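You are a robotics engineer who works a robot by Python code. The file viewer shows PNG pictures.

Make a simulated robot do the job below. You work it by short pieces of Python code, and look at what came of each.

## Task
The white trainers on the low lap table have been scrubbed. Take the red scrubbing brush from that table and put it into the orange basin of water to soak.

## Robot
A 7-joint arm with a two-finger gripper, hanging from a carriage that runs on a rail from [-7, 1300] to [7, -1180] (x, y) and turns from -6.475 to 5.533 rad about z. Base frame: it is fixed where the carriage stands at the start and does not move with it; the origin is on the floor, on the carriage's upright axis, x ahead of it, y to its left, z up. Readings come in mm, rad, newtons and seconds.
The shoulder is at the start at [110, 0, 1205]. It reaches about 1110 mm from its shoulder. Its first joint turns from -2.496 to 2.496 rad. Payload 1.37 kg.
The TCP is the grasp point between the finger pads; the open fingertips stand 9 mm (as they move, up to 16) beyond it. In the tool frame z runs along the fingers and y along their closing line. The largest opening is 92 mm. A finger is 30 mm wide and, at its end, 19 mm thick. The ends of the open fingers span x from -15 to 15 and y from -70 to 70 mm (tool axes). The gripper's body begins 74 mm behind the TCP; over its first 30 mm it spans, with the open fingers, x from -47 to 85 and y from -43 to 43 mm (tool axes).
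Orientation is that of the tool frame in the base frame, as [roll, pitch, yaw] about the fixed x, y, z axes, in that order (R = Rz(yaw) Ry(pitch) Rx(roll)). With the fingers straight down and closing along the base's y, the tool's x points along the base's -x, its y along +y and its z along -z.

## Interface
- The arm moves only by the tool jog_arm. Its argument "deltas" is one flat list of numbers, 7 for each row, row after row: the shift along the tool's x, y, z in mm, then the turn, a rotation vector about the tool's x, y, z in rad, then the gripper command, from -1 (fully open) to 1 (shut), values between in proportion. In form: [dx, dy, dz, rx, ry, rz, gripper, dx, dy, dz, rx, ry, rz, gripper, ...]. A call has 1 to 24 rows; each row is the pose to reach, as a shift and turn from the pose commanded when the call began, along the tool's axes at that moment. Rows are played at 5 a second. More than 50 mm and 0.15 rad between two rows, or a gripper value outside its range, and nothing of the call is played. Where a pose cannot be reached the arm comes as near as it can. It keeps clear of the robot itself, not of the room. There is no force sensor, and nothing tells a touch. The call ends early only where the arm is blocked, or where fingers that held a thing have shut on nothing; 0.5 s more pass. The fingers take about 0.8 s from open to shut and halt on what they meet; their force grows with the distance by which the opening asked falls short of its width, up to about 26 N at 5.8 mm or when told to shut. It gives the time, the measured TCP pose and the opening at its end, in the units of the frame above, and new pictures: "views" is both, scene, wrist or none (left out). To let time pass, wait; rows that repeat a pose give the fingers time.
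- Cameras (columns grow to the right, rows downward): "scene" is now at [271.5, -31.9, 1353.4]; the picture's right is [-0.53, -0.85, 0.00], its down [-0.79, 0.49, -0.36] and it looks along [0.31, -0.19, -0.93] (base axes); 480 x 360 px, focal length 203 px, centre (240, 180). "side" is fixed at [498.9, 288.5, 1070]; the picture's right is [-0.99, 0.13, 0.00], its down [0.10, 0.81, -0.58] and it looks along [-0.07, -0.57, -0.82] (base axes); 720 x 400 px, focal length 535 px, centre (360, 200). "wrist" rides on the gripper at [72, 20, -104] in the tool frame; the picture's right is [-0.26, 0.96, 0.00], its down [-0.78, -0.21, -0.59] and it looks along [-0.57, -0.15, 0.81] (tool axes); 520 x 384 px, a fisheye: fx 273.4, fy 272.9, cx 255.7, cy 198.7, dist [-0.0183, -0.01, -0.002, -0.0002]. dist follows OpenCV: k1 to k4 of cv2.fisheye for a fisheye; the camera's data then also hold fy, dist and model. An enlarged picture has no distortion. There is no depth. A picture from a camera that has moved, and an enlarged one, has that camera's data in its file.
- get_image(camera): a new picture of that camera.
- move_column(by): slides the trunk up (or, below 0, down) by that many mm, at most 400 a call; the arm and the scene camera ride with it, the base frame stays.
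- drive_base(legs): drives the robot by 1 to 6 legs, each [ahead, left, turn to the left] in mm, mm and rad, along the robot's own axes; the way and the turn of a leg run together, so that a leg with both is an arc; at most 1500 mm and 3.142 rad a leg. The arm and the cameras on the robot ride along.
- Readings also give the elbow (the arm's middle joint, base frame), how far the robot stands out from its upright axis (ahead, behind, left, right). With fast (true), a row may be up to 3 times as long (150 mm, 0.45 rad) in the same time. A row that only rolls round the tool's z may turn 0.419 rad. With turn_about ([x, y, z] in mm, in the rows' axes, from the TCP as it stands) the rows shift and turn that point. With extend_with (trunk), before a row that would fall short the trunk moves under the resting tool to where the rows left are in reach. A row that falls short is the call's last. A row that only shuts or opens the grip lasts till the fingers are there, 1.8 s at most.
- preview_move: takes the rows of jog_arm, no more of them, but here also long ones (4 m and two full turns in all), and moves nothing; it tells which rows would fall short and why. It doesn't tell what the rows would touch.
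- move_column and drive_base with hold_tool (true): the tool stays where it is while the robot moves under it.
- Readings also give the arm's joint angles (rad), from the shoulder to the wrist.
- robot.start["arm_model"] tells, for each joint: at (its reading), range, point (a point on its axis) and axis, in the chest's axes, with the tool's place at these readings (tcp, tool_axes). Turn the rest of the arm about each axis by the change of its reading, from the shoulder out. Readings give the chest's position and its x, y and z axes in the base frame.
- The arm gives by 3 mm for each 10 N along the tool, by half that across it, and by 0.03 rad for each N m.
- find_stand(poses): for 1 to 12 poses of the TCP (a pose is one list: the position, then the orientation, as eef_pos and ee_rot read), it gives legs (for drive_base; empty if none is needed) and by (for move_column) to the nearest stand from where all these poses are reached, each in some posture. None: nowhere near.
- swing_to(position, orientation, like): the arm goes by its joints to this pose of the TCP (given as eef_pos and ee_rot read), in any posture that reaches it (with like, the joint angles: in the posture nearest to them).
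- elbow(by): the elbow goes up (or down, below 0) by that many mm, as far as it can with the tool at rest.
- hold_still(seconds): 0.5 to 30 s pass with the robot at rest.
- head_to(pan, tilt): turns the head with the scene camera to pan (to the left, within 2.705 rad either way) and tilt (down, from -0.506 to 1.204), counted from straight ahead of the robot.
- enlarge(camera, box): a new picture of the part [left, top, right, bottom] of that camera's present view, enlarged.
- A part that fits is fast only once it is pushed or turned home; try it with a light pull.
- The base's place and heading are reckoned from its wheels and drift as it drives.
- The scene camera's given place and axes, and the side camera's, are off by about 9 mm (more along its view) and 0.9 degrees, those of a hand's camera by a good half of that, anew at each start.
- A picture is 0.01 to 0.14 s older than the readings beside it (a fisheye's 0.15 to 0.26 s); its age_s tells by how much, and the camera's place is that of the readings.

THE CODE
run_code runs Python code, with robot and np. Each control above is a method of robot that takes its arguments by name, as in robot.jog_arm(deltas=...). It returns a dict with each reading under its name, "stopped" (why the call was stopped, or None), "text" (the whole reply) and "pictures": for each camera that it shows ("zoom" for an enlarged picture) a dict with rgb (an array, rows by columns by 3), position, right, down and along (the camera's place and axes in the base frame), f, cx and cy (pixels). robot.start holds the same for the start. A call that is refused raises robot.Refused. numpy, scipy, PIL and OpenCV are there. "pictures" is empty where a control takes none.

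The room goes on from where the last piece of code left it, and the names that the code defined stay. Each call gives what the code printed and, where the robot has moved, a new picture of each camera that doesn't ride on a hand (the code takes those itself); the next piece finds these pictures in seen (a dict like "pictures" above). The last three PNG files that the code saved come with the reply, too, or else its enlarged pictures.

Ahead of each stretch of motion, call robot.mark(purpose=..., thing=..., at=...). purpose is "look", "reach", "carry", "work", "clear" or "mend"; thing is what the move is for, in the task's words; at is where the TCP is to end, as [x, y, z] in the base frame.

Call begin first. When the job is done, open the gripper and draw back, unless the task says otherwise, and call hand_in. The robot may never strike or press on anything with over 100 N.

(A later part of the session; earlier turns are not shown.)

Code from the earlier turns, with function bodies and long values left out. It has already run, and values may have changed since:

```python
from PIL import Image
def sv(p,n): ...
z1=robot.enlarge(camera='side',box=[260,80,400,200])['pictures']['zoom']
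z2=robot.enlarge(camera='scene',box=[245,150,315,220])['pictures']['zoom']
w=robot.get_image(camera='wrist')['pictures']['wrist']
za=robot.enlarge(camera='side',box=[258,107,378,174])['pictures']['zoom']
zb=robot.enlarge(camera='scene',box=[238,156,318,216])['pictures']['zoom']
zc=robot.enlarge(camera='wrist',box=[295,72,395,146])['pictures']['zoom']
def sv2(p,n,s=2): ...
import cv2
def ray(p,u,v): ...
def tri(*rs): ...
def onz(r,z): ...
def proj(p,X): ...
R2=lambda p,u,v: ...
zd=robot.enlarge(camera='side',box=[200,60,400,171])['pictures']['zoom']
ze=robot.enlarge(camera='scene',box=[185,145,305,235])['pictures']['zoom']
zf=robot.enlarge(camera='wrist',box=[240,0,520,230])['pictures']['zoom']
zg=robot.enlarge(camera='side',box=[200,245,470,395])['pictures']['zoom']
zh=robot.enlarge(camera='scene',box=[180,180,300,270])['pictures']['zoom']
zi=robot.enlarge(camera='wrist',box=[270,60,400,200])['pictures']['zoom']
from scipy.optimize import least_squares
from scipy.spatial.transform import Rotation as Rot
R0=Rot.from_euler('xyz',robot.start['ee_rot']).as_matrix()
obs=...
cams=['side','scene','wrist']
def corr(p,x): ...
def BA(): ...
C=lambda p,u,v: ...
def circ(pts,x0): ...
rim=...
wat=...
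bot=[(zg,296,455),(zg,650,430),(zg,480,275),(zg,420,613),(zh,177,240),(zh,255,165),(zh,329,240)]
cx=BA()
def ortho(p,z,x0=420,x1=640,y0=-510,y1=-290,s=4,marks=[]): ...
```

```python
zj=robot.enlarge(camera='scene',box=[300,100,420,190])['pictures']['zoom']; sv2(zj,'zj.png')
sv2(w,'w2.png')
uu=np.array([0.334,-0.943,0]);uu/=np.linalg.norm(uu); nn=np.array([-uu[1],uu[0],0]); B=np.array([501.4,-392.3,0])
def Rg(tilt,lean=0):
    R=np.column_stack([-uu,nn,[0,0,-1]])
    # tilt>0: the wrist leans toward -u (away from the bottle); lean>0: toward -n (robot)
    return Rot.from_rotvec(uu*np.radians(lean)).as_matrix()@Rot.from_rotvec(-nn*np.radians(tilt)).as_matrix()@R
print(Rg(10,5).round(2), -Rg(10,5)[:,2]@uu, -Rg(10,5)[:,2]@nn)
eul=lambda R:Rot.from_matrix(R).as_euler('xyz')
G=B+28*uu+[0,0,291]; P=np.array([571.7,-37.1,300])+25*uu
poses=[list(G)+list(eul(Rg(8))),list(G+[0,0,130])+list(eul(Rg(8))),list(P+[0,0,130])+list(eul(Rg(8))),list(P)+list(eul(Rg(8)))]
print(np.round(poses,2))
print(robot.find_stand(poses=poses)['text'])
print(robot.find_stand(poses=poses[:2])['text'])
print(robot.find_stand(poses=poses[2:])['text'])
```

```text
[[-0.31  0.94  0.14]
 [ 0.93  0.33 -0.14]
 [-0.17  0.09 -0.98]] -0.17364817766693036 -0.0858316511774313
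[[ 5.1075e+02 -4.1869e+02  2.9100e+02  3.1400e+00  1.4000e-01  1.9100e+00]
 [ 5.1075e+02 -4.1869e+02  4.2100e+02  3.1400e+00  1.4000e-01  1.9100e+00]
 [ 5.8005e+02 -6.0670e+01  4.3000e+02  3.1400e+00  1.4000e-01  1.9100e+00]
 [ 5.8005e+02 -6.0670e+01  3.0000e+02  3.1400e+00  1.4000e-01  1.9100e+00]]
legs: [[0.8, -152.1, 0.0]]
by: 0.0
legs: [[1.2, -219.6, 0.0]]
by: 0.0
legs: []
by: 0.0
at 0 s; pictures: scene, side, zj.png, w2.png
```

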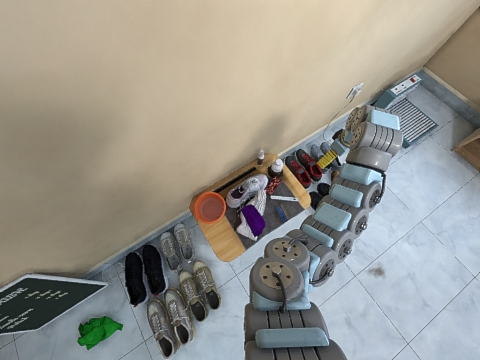

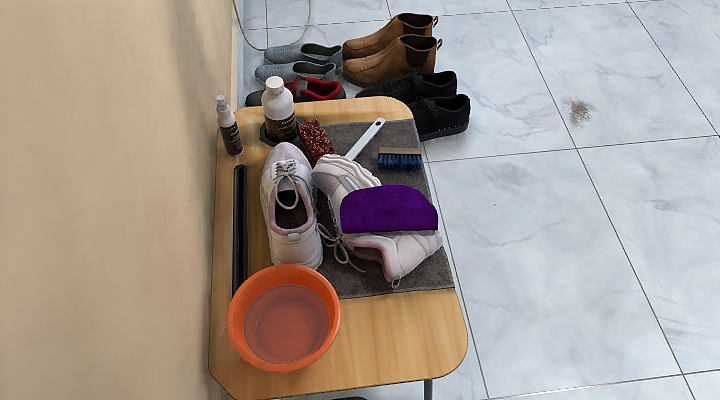

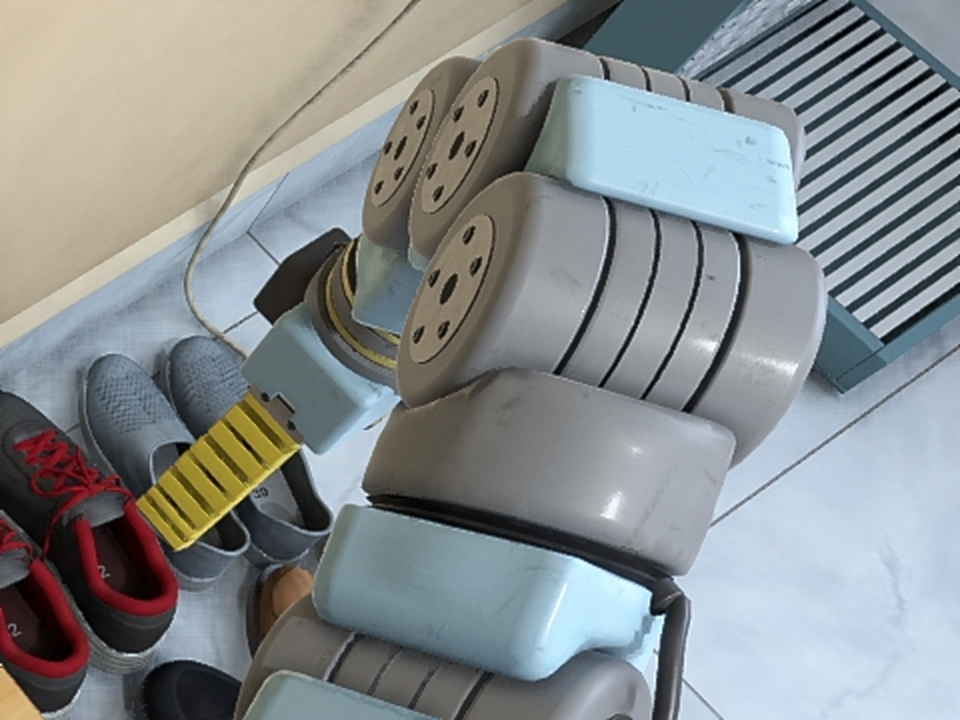

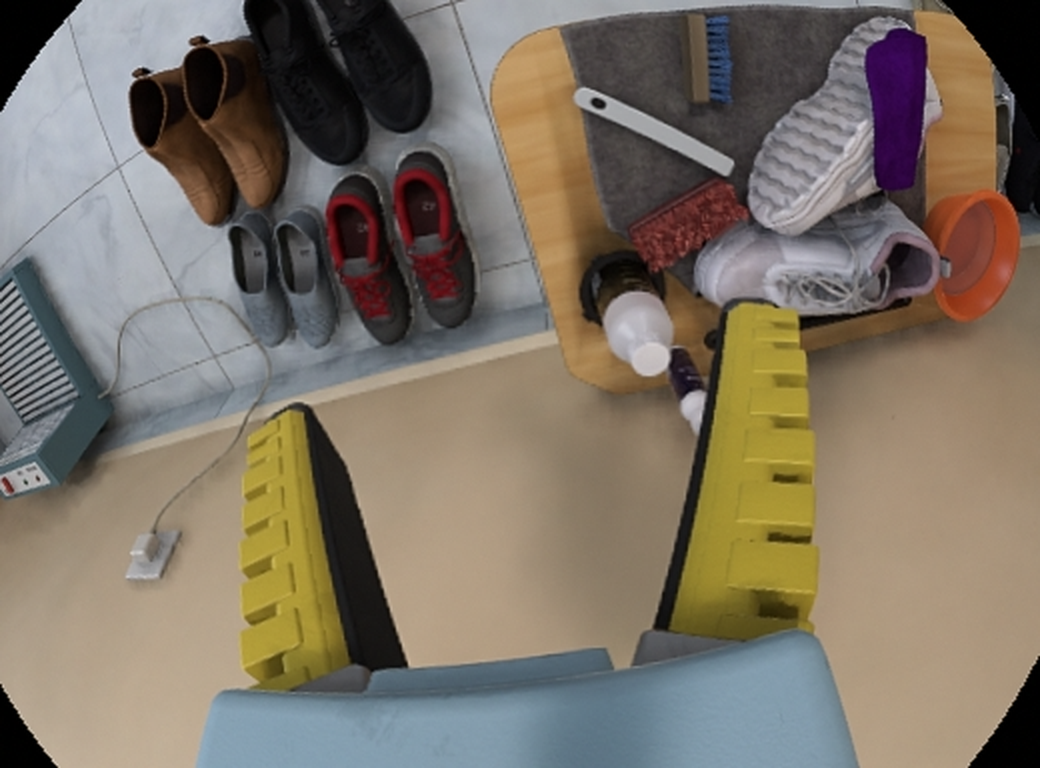

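```python
zk=robot.enlarge(camera='side',box=[240,110,450,227])['pictures']['zoom']; zk['cam']='side'
zl=robot.enlarge(camera='wrist',box=[340,20,470,170])['pictures']['zoom']; zl['cam']='wrist'; zl['Rt']=R0
for z,n in((335,'o1.png'),(350,'o2.png')):
    Image.fromarray(np.hstack([ortho(p,z,x0=400,x1=620,y0=-400,y1=-200,s=3) for p in (zk,ze,zl)])).save(n)
# bottle profile from side view
q=corr(zd,cx)
im=cv2.resize(zd['rgb'],None,fx=2,fy=2,interpolation=cv2.INTER_CUBIC)
for z,r in((399.6,16),(381,16),(372,23),(362,28),(352,30),(320,30)):
    pts=np.array([proj(q,[569.2+r*np.cos(a),-461.5+r*np.sin(a),z])*2 for a in np.linspace(0,6.283,60)]).astype(int)
    cv2.polylines(im,[pts],True,(0,255,0),1)
Image.fromarray(im).save('o3.png')
```

```text
at 0 s; pictures: o1.png, o2.png, o3.png
```

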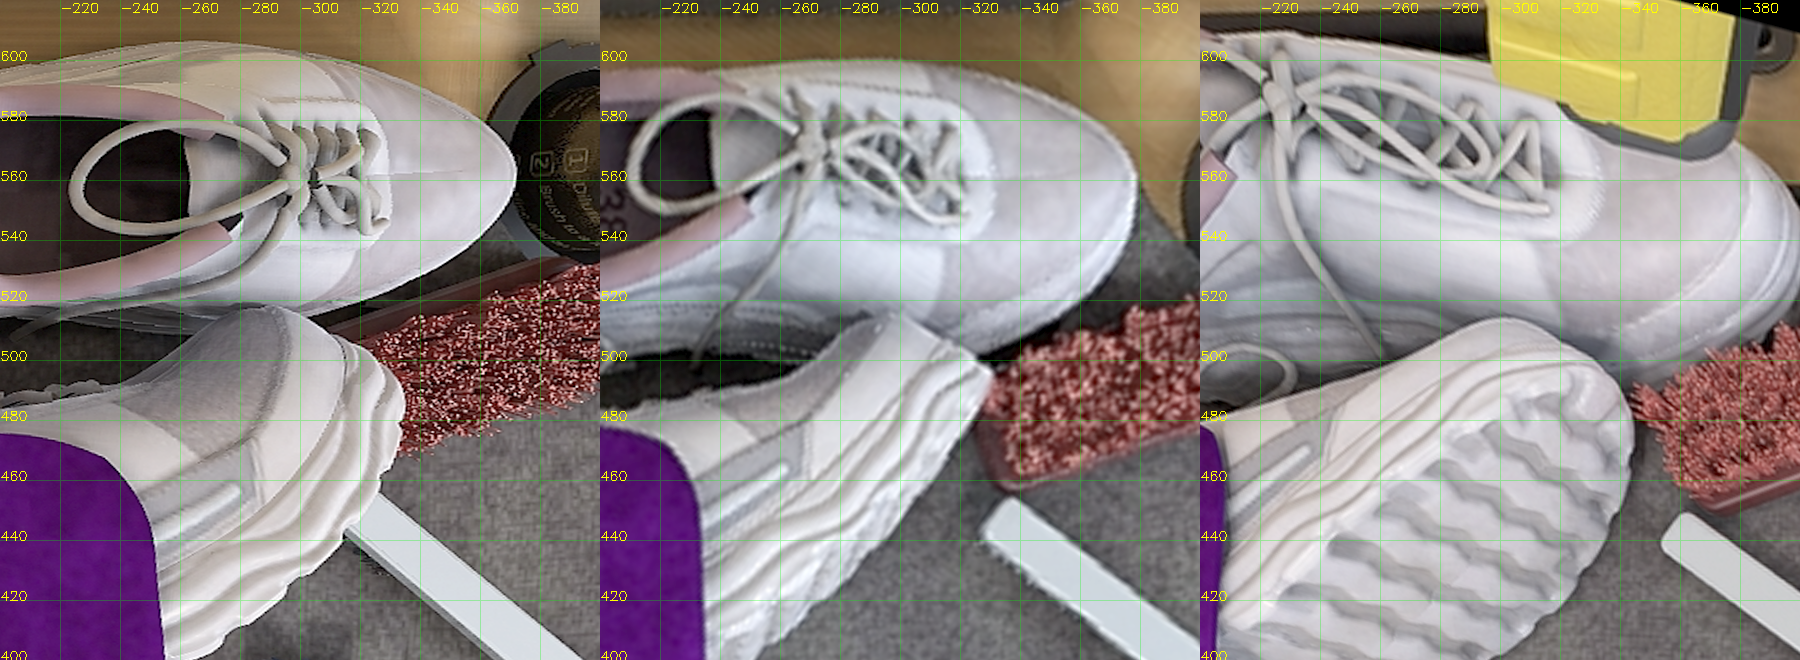

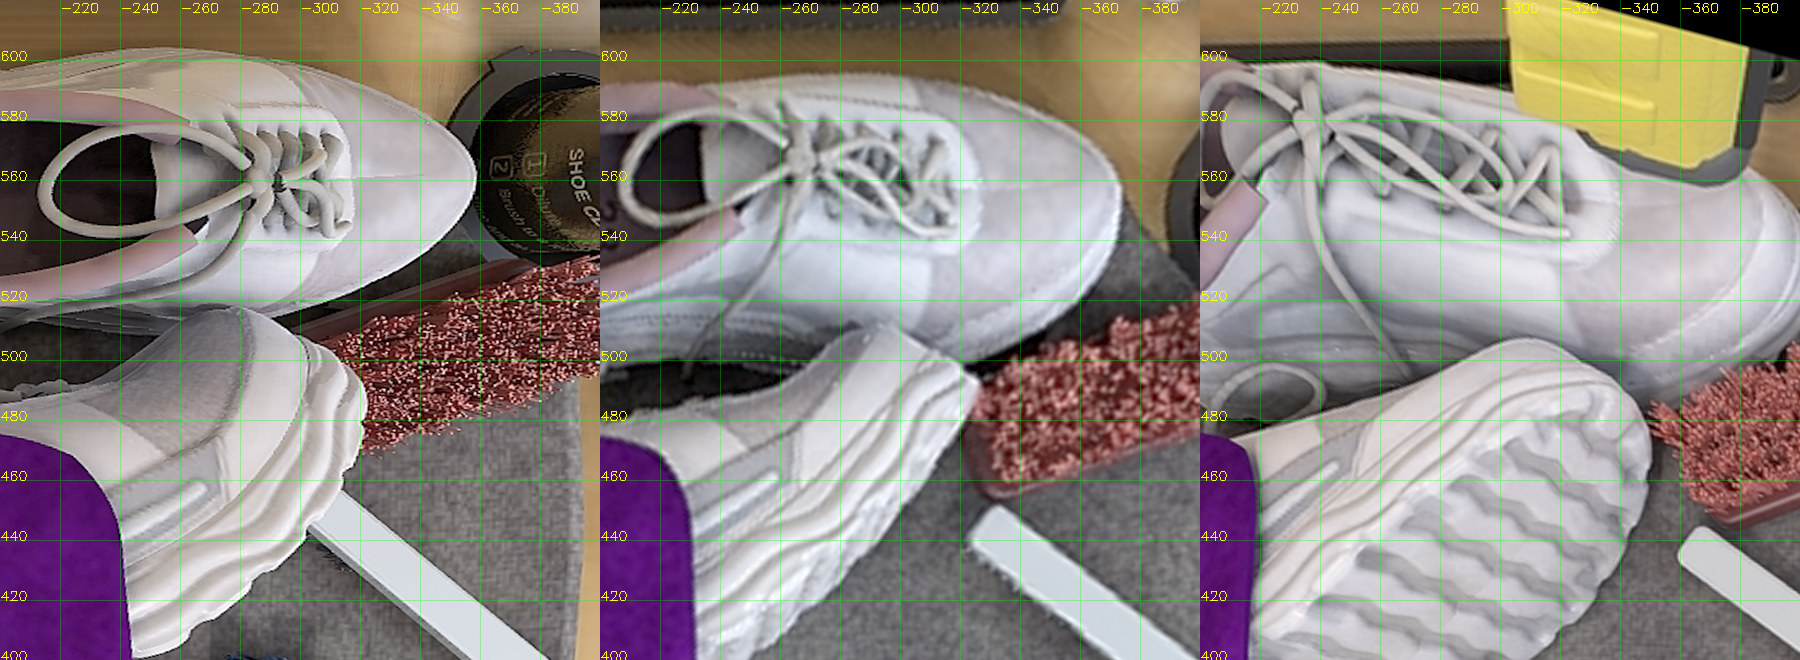

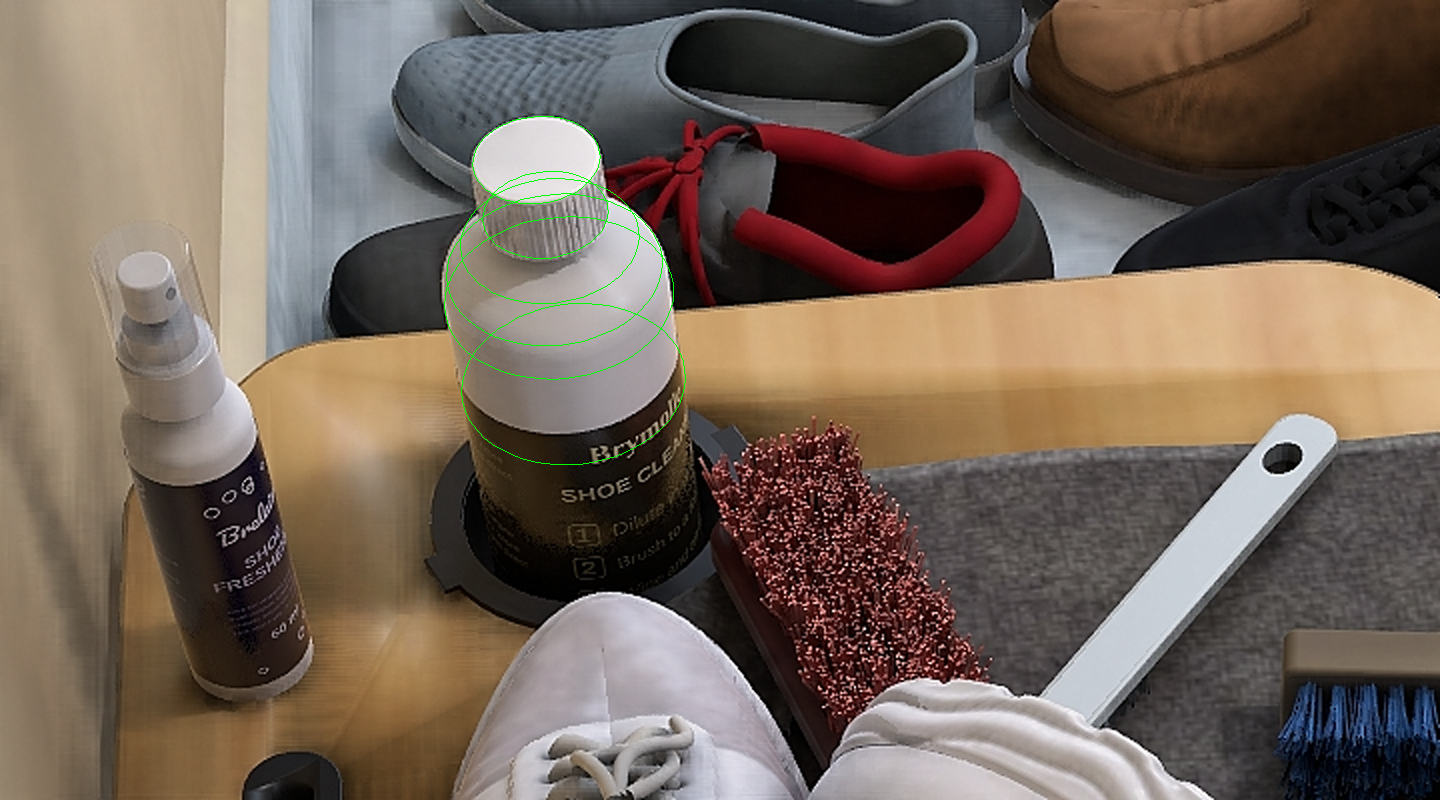

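```python
zm=robot.enlarge(camera='scene',box=[305,120,385,180])['pictures']['zoom']; zm['cam']='scene'
q=corr(zm,cx); T0=np.array(robot.start['eef_pos'])
im=cv2.resize(zm['rgb'],None,fx=3,fy=3,interpolation=cv2.INTER_CUBIC)
def ln(a,b,c): cv2.line(im,tuple((proj(q,T0+R0@np.array(a))*3).astype(int)),tuple((proj(q,T0+R0@np.array(b))*3).astype(int)),c,1)
for z in(-74,-104,-134,-164):
    ln([-100,0,z],[100,0,z],(0,255,0)); cv2.putText(im,str(z),tuple((proj(q,T0+R0@np.array([-100,0,z]))*3).astype(int)),0,.5,(255,0,0),1)
for x in(-80,-47,0,85): ln([x,0,0],[x,0,-200],(0,255,0))
for z in (-74,-104):
    cs=[[-47,-43,z],[-47,43,z],[85,43,z],[85,-43,z]]
    for i in range(4): ln(cs[i],cs[(i+1)%4],(255,0,255))
cs=[[-15,46,9],[15,46,9],[15,70,9],[-15,70,9]]
for i in range(4): ln(cs[i],cs[(i+1)%4],(255,0,0))
Image.fromarray(im).save('o1.png')
am=robot.start['arm_model']; AT=np.array(am['at']); RG=np.array(am['range'])
def fk(qj,chest):
    R=np.eye(3);t=np.zeros(3);pts=[]
    for i in range(7):
        p=np.array(am['point'][i]);a=np.array(am['axis'][i])
        pts.append(R@p+t+chest)
        Ri=Rot.from_rotvec(a*(qj[i]-AT[i])).as_matrix()
        t=t+R@(p-Ri@p);R=R@Ri
    return R@np.array(am['tcp'])+t+chest,R@np.array(am['tool_axes']).T,np.array(pts)
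def ik(P,R,chest,q0):
    q0=np.clip(q0,RG[:,0]+1e-4,RG[:,1]-1e-4)
    def res(qj):
        p,r,_=fk(qj,chest)
        return np.r_[p-P,300*Rot.from_matrix(r@R.T).as_rotvec(),0.3*(qj-q0)*[1,3,2,4,1,3,1]]
    s=least_squares(res,q0,bounds=(RG[:,0],RG[:,1]))
    return s.x,np.linalg.norm(s.fun[:6])
from scipy.spatial.transform import Slerp
def interp(keys,n):
    out=[]
    for (p0,r0),(p1,r1) in zip(keys[:-1],keys[1:]):
        sl=Slerp([0,1],Rot.from_matrix([r0,r1]))
        for s in np.linspace(0,1,n+1)[1:]: out.append((p0+(p1-p0)*s,sl(s).as_matrix()))
    return out
for cy in (0,-150,-220,-300):
    ch=np.array([0.5,cy,1119.3]);qj=AT.copy()
    keys=[(T0+[0,cy,0],R0),(G+[0,0,150],Rg(8)),(G,Rg(8)),(G+[0,0,150],Rg(8)),(P+[0,0,140],Rg(8)),(P,Rg(8))]
    print('cy',cy)
    for i,(p,r) in enumerate(interp(keys,6)):
        qj,e=ik(p,r,ch,qj)
        if i%3==2: print(p.round(),qj.round(2),round(e,1),fk(qj,ch)[2][3].round())
```

```text
cy 0
[ 451. -475.  552.] [ 0.38  0.18  0.48  0.28  0.79 -0.58 -0.16] 0.0 [ 287. -311.  824.]
[ 511. -419.  441.] [ 0.6   0.22  0.09  0.2   0.07 -0.45  0.52] 2.1 [ 366. -262.  780.]
[ 511. -419.  366.] [ 0.59  0.19  0.08  0.2   0.07 -0.4   0.54] 43.1 [ 347. -244.  747.]
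[ 511. -419.  291.] [ 0.58  0.15  0.08  0.2   0.06 -0.35  0.56] 90.8 [ 330. -227.  721.]
[ 511. -419.  366.] [ 0.59  0.19  0.08  0.2   0.07 -0.4   0.54] 43.1 [ 347. -244.  747.]
[ 511. -419.  441.] [ 0.6   0.22  0.09  0.2   0.06 -0.45  0.52] 2.1 [ 366. -262.  780.]
[ 545. -240.  440.] [ 0.24  0.31  0.09 -0.03  0.01 -0.24  0.85] 0.0 [ 484. -166.  865.]
[580. -61. 440.] [-0.2   0.31  0.12 -0.05  0.02 -0.23  1.23] 0.0 [520.  -4. 867.]
[580. -61. 370.] [-0.19  0.23  0.1   0.06  0.03 -0.3   1.28] 0.0 [479.  -9. 784.]
[580. -61. 300.] [-0.16  0.13  0.08  0.2   0.01 -0.38  1.33] 26.5 [404. -22. 702.]
cy -150
[ 451. -550.  552.] [ 0.36  0.11  0.55  0.39  1.07 -0.61  0.25] 0.0 [ 237. -456.  807.]
[ 511. -419.  441.] [ 0.03  0.04  0.45  0.4   0.78 -0.55  1.2 ] 0.0 [ 294. -372.  736.]
[ 511. -419.  366.] [ 0.04  0.07  0.32  0.29  0.5  -0.46  0.97] 0.0 [ 330. -329.  708.]
[ 511. -419.  291.] [ 0.33  0.12  0.08  0.2   0.04 -0.35  0.83] 32.1 [ 357. -306.  699.]
[ 511. -419.  366.] [ 0.36  0.09  0.08  0.34  0.06 -0.51  0.84] 0.0 [ 320. -303.  675.]
[ 511. -419.  441.] [ 0.39  0.07  0.09  0.46  0.08 -0.65  0.85] 0.0 [ 294. -305.  664.]
[ 545. -240.  440.] [ 0.03  0.04 -0.    0.49 -0.15 -0.68  1.13] 0.0 [ 313. -188.  647.]
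[580. -61. 440.] [-0.3   0.09 -0.06  0.43 -0.27 -0.65  1.46] 0.0 [352. -80. 675.]
[580. -61. 370.] [-0.34  0.12 -0.01  0.3  -0.16 -0.52  1.58] 0.0 [382. -84. 692.]
[580. -61. 300.] [-0.48  0.13  0.08  0.2   0.   -0.39  1.64] 34.3 [400. -77. 705.]
cy -220
[ 451. -585.  552.] [ 0.37  0.09  0.56  0.44  1.12 -0.62  0.41] 0.0 [ 226. -525.  800.]
[ 511. -419.  441.] [-0.03  0.02  0.43  0.46  0.74 -0.59  1.43] 0.0 [ 289. -424.  717.]
[ 511. -419.  366.] [-0.1   0.02  0.34  0.36  0.54 -0.5   1.26] 0.0 [ 308. -380.  691.]
[ 511. -419.  291.] [ 0.18  0.11  0.08  0.2   0.03 -0.35  0.99] 13.1 [ 367. -335.  691.]
[ 511. -419.  366.] [ 0.22  0.05  0.08  0.4   0.04 -0.55  1.  ] 0.0 [ 298. -333.  653.]
[ 511. -419.  441.] [ 0.25  0.03  0.09  0.5   0.07 -0.68  1.  ] 0.0 [ 283. -339.  648.]
[ 545. -240.  440.] [-0.26  0.03  0.2   0.49  0.3  -0.68  1.6 ] 0.0 [ 326. -291.  662.]
[580. -61. 440.] [-0.61  0.11  0.14  0.4   0.13 -0.64  1.8 ] 0.0 [ 382. -147.  692.]
[580. -61. 370.] [-0.6   0.17  0.08  0.2   0.   -0.45  1.75] 2.5 [416. -96. 735.]
[580. -61. 300.] [-0.61  0.14  0.08  0.2   0.01 -0.4   1.77] 47.4 [ 393. -107.  710.]
cy -300
[ 451. -625.  552.] [ 0.38  0.08  0.55  0.49  1.15 -0.64  0.57] 0.0 [ 219. -601.  791.]
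[ 511. -419.  441.] [-0.14  0.    0.39  0.5   0.68 -0.63  1.63] 0.0 [ 297. -471.  698.]
[ 511. -419.  366.] [-0.24 -0.    0.32  0.41  0.5  -0.54  1.5 ] 0.0 [ 304. -430.  677.]
[ 511. -419.  291.] [-0.1   0.09  0.13  0.22  0.12 -0.37  1.22] 0.0 [ 366. -365.  679.]
[ 511. -419.  366.] [-0.09  0.01  0.2   0.43  0.26 -0.57  1.35] 0.0 [ 290. -406.  652.]
[ 511. -419.  441.] [-0.01  0.01  0.22  0.52  0.35 -0.68  1.41] 0.0 [ 280. -431.  657.]
[ 545. -240.  440.] [-0.46  0.04  0.22  0.48  0.34 -0.68  1.79] 0.0 [ 346. -330.  668.]
[580. -61. 440.] [-0.78  0.16  0.14  0.31  0.12 -0.59  1.89] 0.0 [ 399. -154.  729.]
[580. -61. 370.] [-0.73  0.18  0.08  0.2   0.01 -0.45  1.87] 25.7 [ 403. -131.  743.]
[580. -61. 300.] [-0.74  0.15  0.08  0.2   0.01 -0.4   1.89] 69.1 [ 383. -144.  719.]
at 0 s; pictures: o1.png
```

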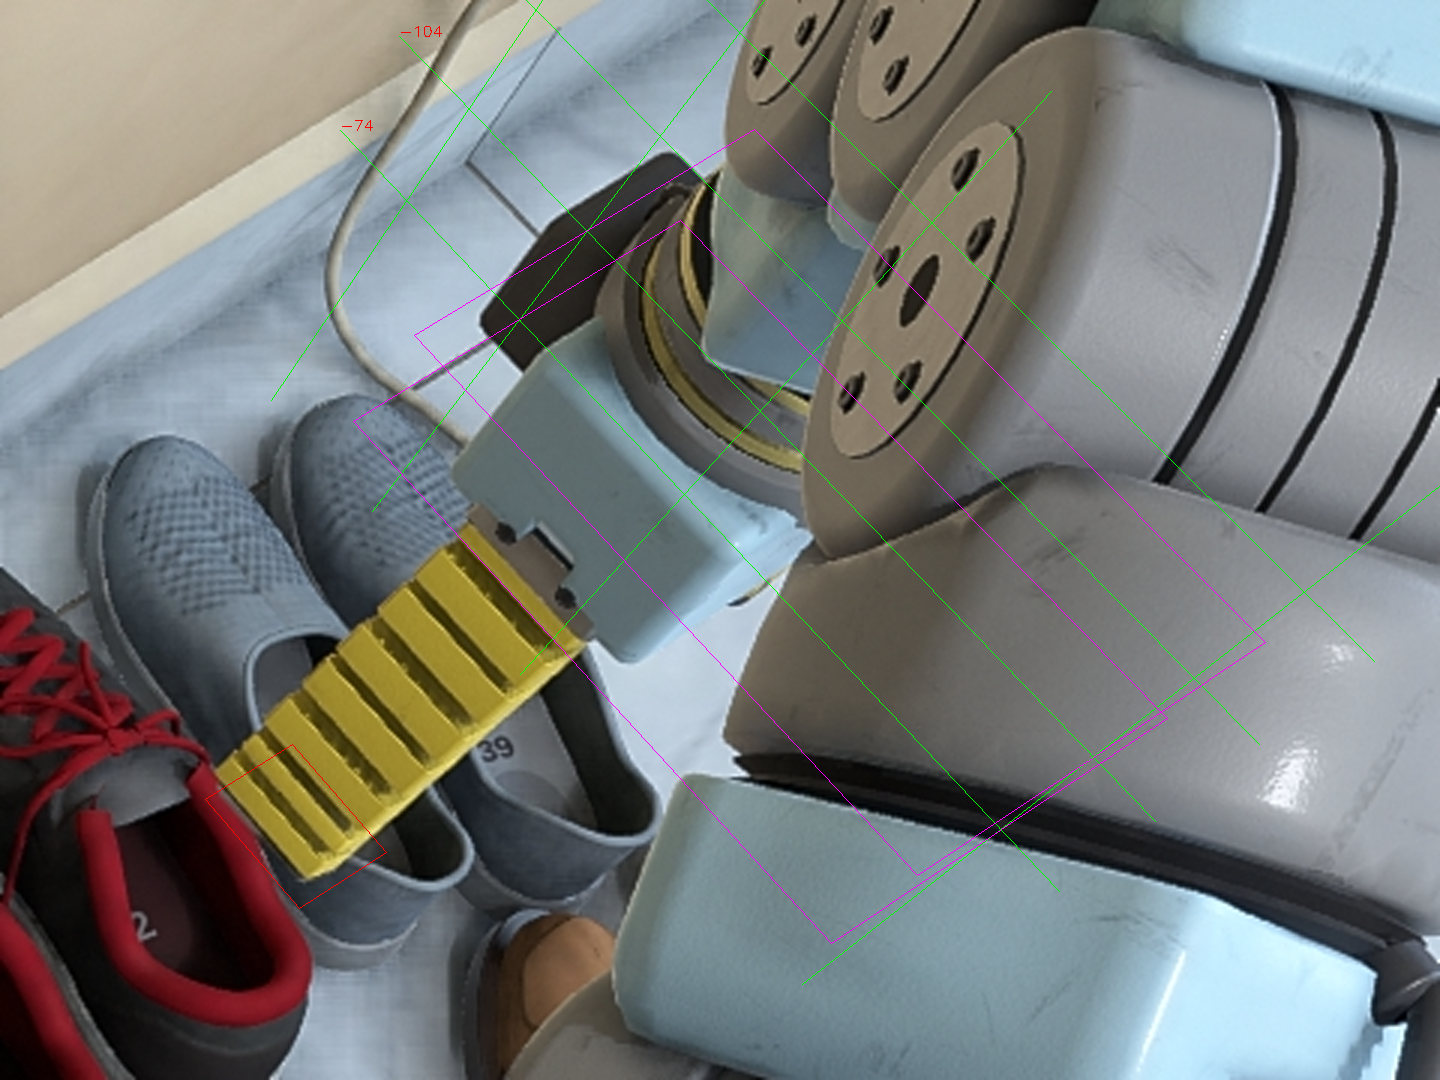

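```python
def best(Pp,R,ch,n=12):
    rs=np.random.RandomState(0);b=None
    for k in range(n):
        q0=AT if k==0 else np.array([np.arctan2(-(Pp[1]-ch[1]),Pp[0]-110),.1,.1,.3,0,-.45,1])+rs.randn(7)*[.3,.1,.2,.15,.5,.1,.3]
        qj,e=ik(Pp,R,ch,q0)
        if b is None or e<b[1]-.05:b=(qj,e)
        if e<.1:break
    return b
for cz in(1119.3,1085):
  qj=AT.copy()
  for cy in(-50,-100,-150,-200,-250):
    qj,e=ik(T0,R0,np.array([0.5,cy,cz]),qj);print(cz,cy,qj.round(2),round(e,1))
Rz=lambda d:Rot.from_euler('z',d,degrees=True).as_matrix()
def lowest(Pp,R,ch):
    lo,hi=150,450
    for _ in range(8):
        m=(lo+hi)/2
        if best(np.r_[Pp[:2],m],R,ch,2)[1]<.3:hi=m
        else:lo=m
    return round(hi)
BC=np.array([571.7,-37.1,0])
for cy in(-150,-180,-210,-250):
    ch=np.array([0.5,cy,1083])
    print(cy,'grasp',lowest(G,Rg(5),ch),'basin',[(y,t,lowest(BC+Rz(y)@uu*25,Rz(y)@Rg(t),ch)) for y,t in((0,5),(0,-3),(-40,-3),(-70,-3))])
```

```text
1119.3 -50 [ 0.47  0.18  0.63  0.34  1.15 -0.68 -0.69] 4.2
1119.3 -100 [ 0.56  0.16  0.63  0.43  1.33 -0.68 -0.4 ] 16.7
1119.3 -150 [ 0.61  0.15  0.63  0.49  1.47 -0.68 -0.17] 21.4
1119.3 -200 [ 0.62  0.15  0.63  0.54  1.58 -0.68  0.05] 22.5
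1119.3 -250 [ 0.6   0.15  0.63  0.59  1.69 -0.68  0.28] 21.1
1085 -50 [ 0.49  0.2   0.63  0.34  1.16 -0.68 -0.7 ] 27.8
1085 -100 [ 0.61  0.17  0.63  0.45  1.39 -0.68 -0.37] 38.0
1085 -150 [ 0.66  0.17  0.63  0.51  1.54 -0.68 -0.13] 40.8
1085 -200 [ 0.67  0.17  0.63  0.56  1.67 -0.68  0.1 ] 40.0
1085 -250 [ 0.65  0.18  0.63  0.6   1.8  -0.68  0.33] 36.4
-150 grasp 307 basin [(0, 5, 315), (0, -3, 320), (-40, -3, 296), (-70, -3, 285)]
-180 grasp 293 basin [(0, 5, 322), (0, -3, 326), (-40, -3, 302), (-70, -3, 291)]
-210 grasp 281 basin [(0, 5, 333), (0, -3, 334), (-40, -3, 309), (-70, -3, 299)]
-250 grasp 268 basin [(0, 5, 349), (0, -3, 348), (-40, -3, 323), (-70, -3, 313)]
at 0 s; pictures: none, as the robot has not moved
```

```python
state=dict(robot.start)
def upd(r):
    global state
    state=r
    print({k:r[k] for k in('stopped','clock','eef_pos','ee_rot','gripper_width','joint angles','elbow','trunk travel left (down, up)','robot x, y, heading')})
    return r
def cur(): return np.array(state['eef_pos'],float),Rot.from_euler('xyz',state['ee_rot']).as_matrix()
gc=lambda wmm:float(np.clip(1-2*wmm/92,-1,1))
def rows(path,base=None):
    p0,r0=base or cur();out=[]
    for p,r,g in path: out+=list(r0.T@(p-p0))+list(Rot.from_matrix(r0.T@r).as_rotvec())+[g]
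    return [float(x) for x in out]
def ease(n): 
    s=np.linspace(0,1,n+1)[1:];return 0.35*s+0.65*(3*s**2-2*s**3)
def bez(ps,s):
    ps=[np.array(p,float) for p in ps]
    while len(ps)>1: ps=[a+(b-a)*s for a,b in zip(ps[:-1],ps[1:])]
    return ps[0]
def seg(ps,r0,r1,g0,g1,n):
    sl=Slerp([0,1],Rot.from_matrix([r0,r1]))
    return [(bez(ps,s),sl(min(s,1)).as_matrix(),g0+(g1-g0)*min(s,1)) for s in ease(n)]
RGr=Rg(5)
H=G-RGr[:,2]*160
p0,r0=cur()
path=seg([p0,H+[-15,-15,110],H],r0,RGr,-1,gc(53),13)
pv=robot.preview_move(deltas=rows(path));print(H,pv['text'])
```

```text
[ 506.09250875 -405.54861004  450.39115169] every row is in reach
at 0 s; pictures: scene, side
```

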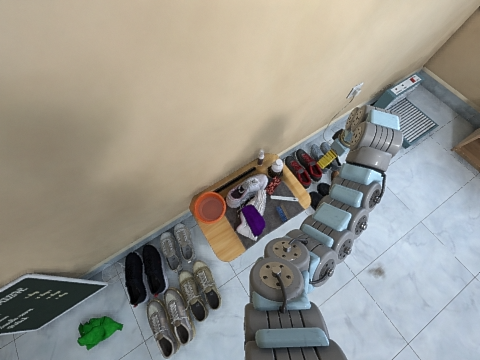

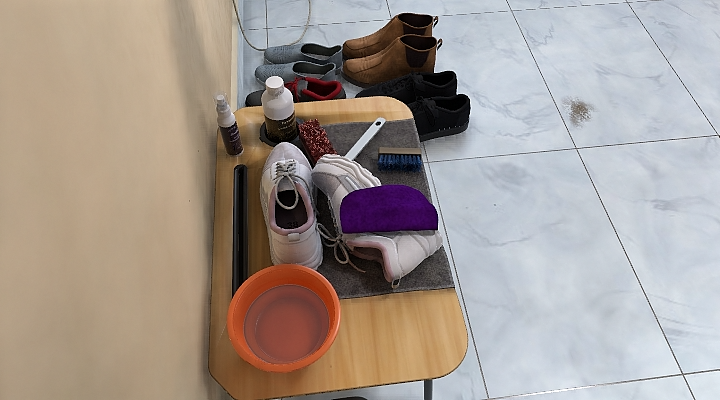

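```python
robot.mark(purpose='reach',thing='red scrubbing brush',at=[float(v) for v in H])
r=upd(robot.jog_arm(deltas=rows(path),views='wrist'))
w1=r['pictures']['wrist'];sv2(w1,'w1.png')
Rh=cur()[1]
def zw(box):
    p=robot.enlarge(camera='wrist',box=box)['pictures']['zoom'];p['cam']='wrist';p['Rt']=cur()[1];return p
zn=zw([150,20,400,270]);sv2(zn,'zn.png')
```

```text
{'stopped': None, 'clock': 3.2, 'eef_pos': [507.2, -404.9, 451.3], 'ee_rot': [3.14, 0.083, 1.908], 'gripper_width': 52.9, 'joint angles': [0.141, 0.169, 0.41, 0.202, 0.651, -0.48, 0.565], 'elbow': [327.8, -250.6, 762.4], 'trunk travel left (down, up)': [-37.0, 544.0], 'robot x, y, heading': [-3.5, -3.7, 0.003]}
at 3 s; pictures: scene, side, w1.png, zn.png
```

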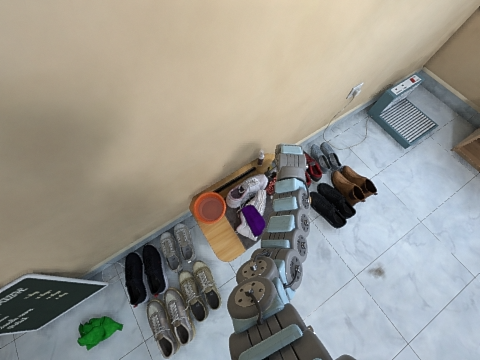

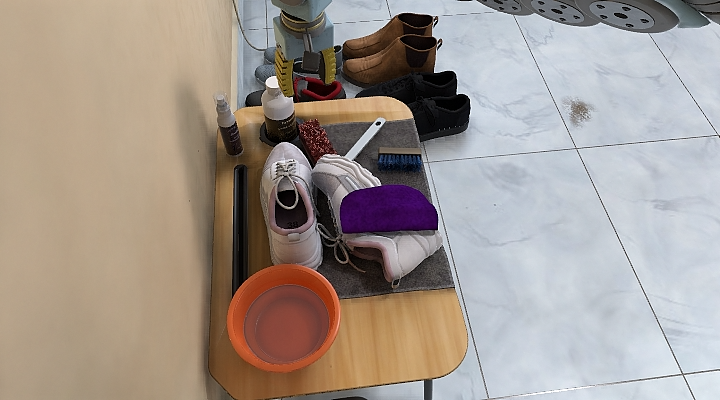

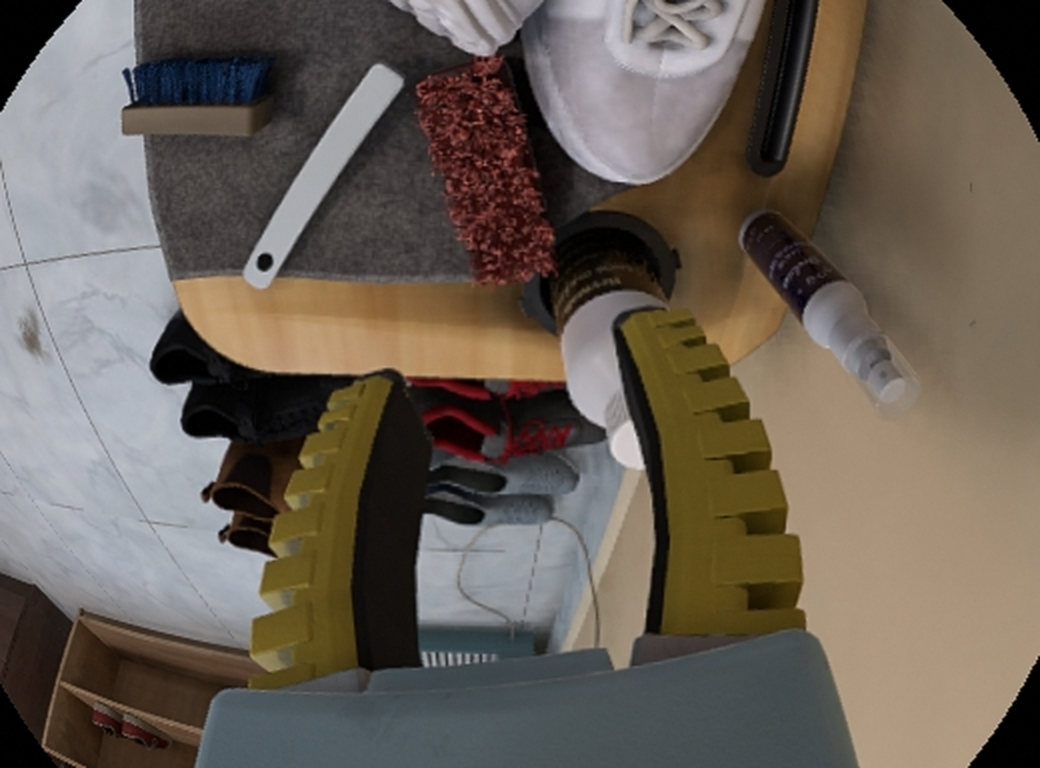

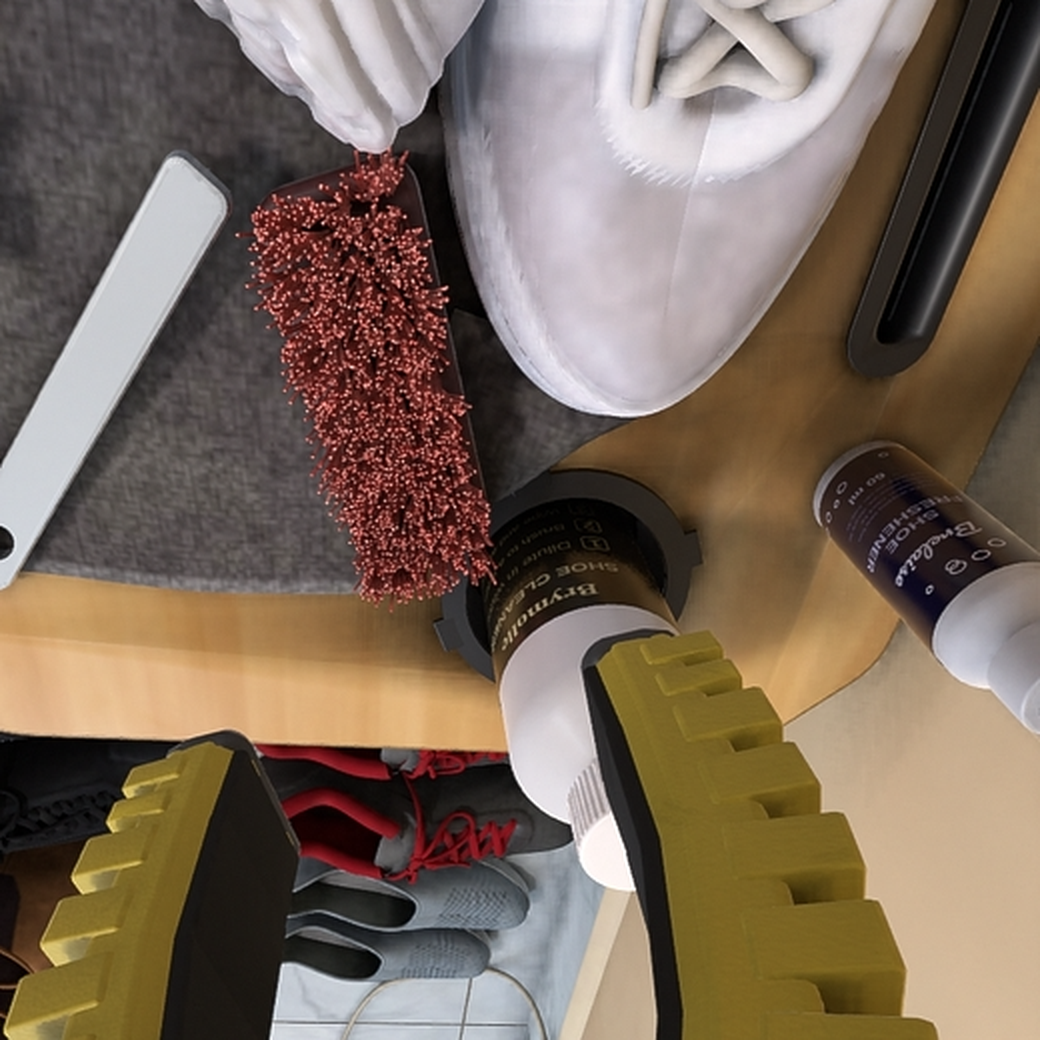

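```python
w1['cam']='wrist';w1['Rt']=Rh
zo=zw([100,10,360,190]);sv2(zo,'zo.png')
zs=robot.enlarge(camera='side',box=[215,0,395,100])['pictures']['zoom'];zs['cam']='side';sv2(zs,'zs.png')
for n,X in dict(hole=[377,-450,281],tab=[525.1,-482.5,272.9],tab2=[613,-439.5,273],wb1=[460.9,-348.4,294.7],wb2=[448.9,-338.6,293.1],br=[536.4,-437.1,311.7]).items():
    print(n,(proj(corr(zo,cx),X)*2).round(),(proj(corr(zn,cx),X)*2).round())
Image.fromarray(np.hstack([ortho(zn,z,s=4) for z in (285,312)])).save('o1.png')
```

```text
hole [266. 697.] [  4. 526.]
tab [671. 787.] [446. 623.]
tab2 [916. 699.] [713. 528.]
wb1 [480. 374.] [237. 174.]
wb2 [431. 323.] [184. 118.]
br [724. 729.] [503. 560.]
at 3 s; pictures: zo.png, zs.png, o1.png
```

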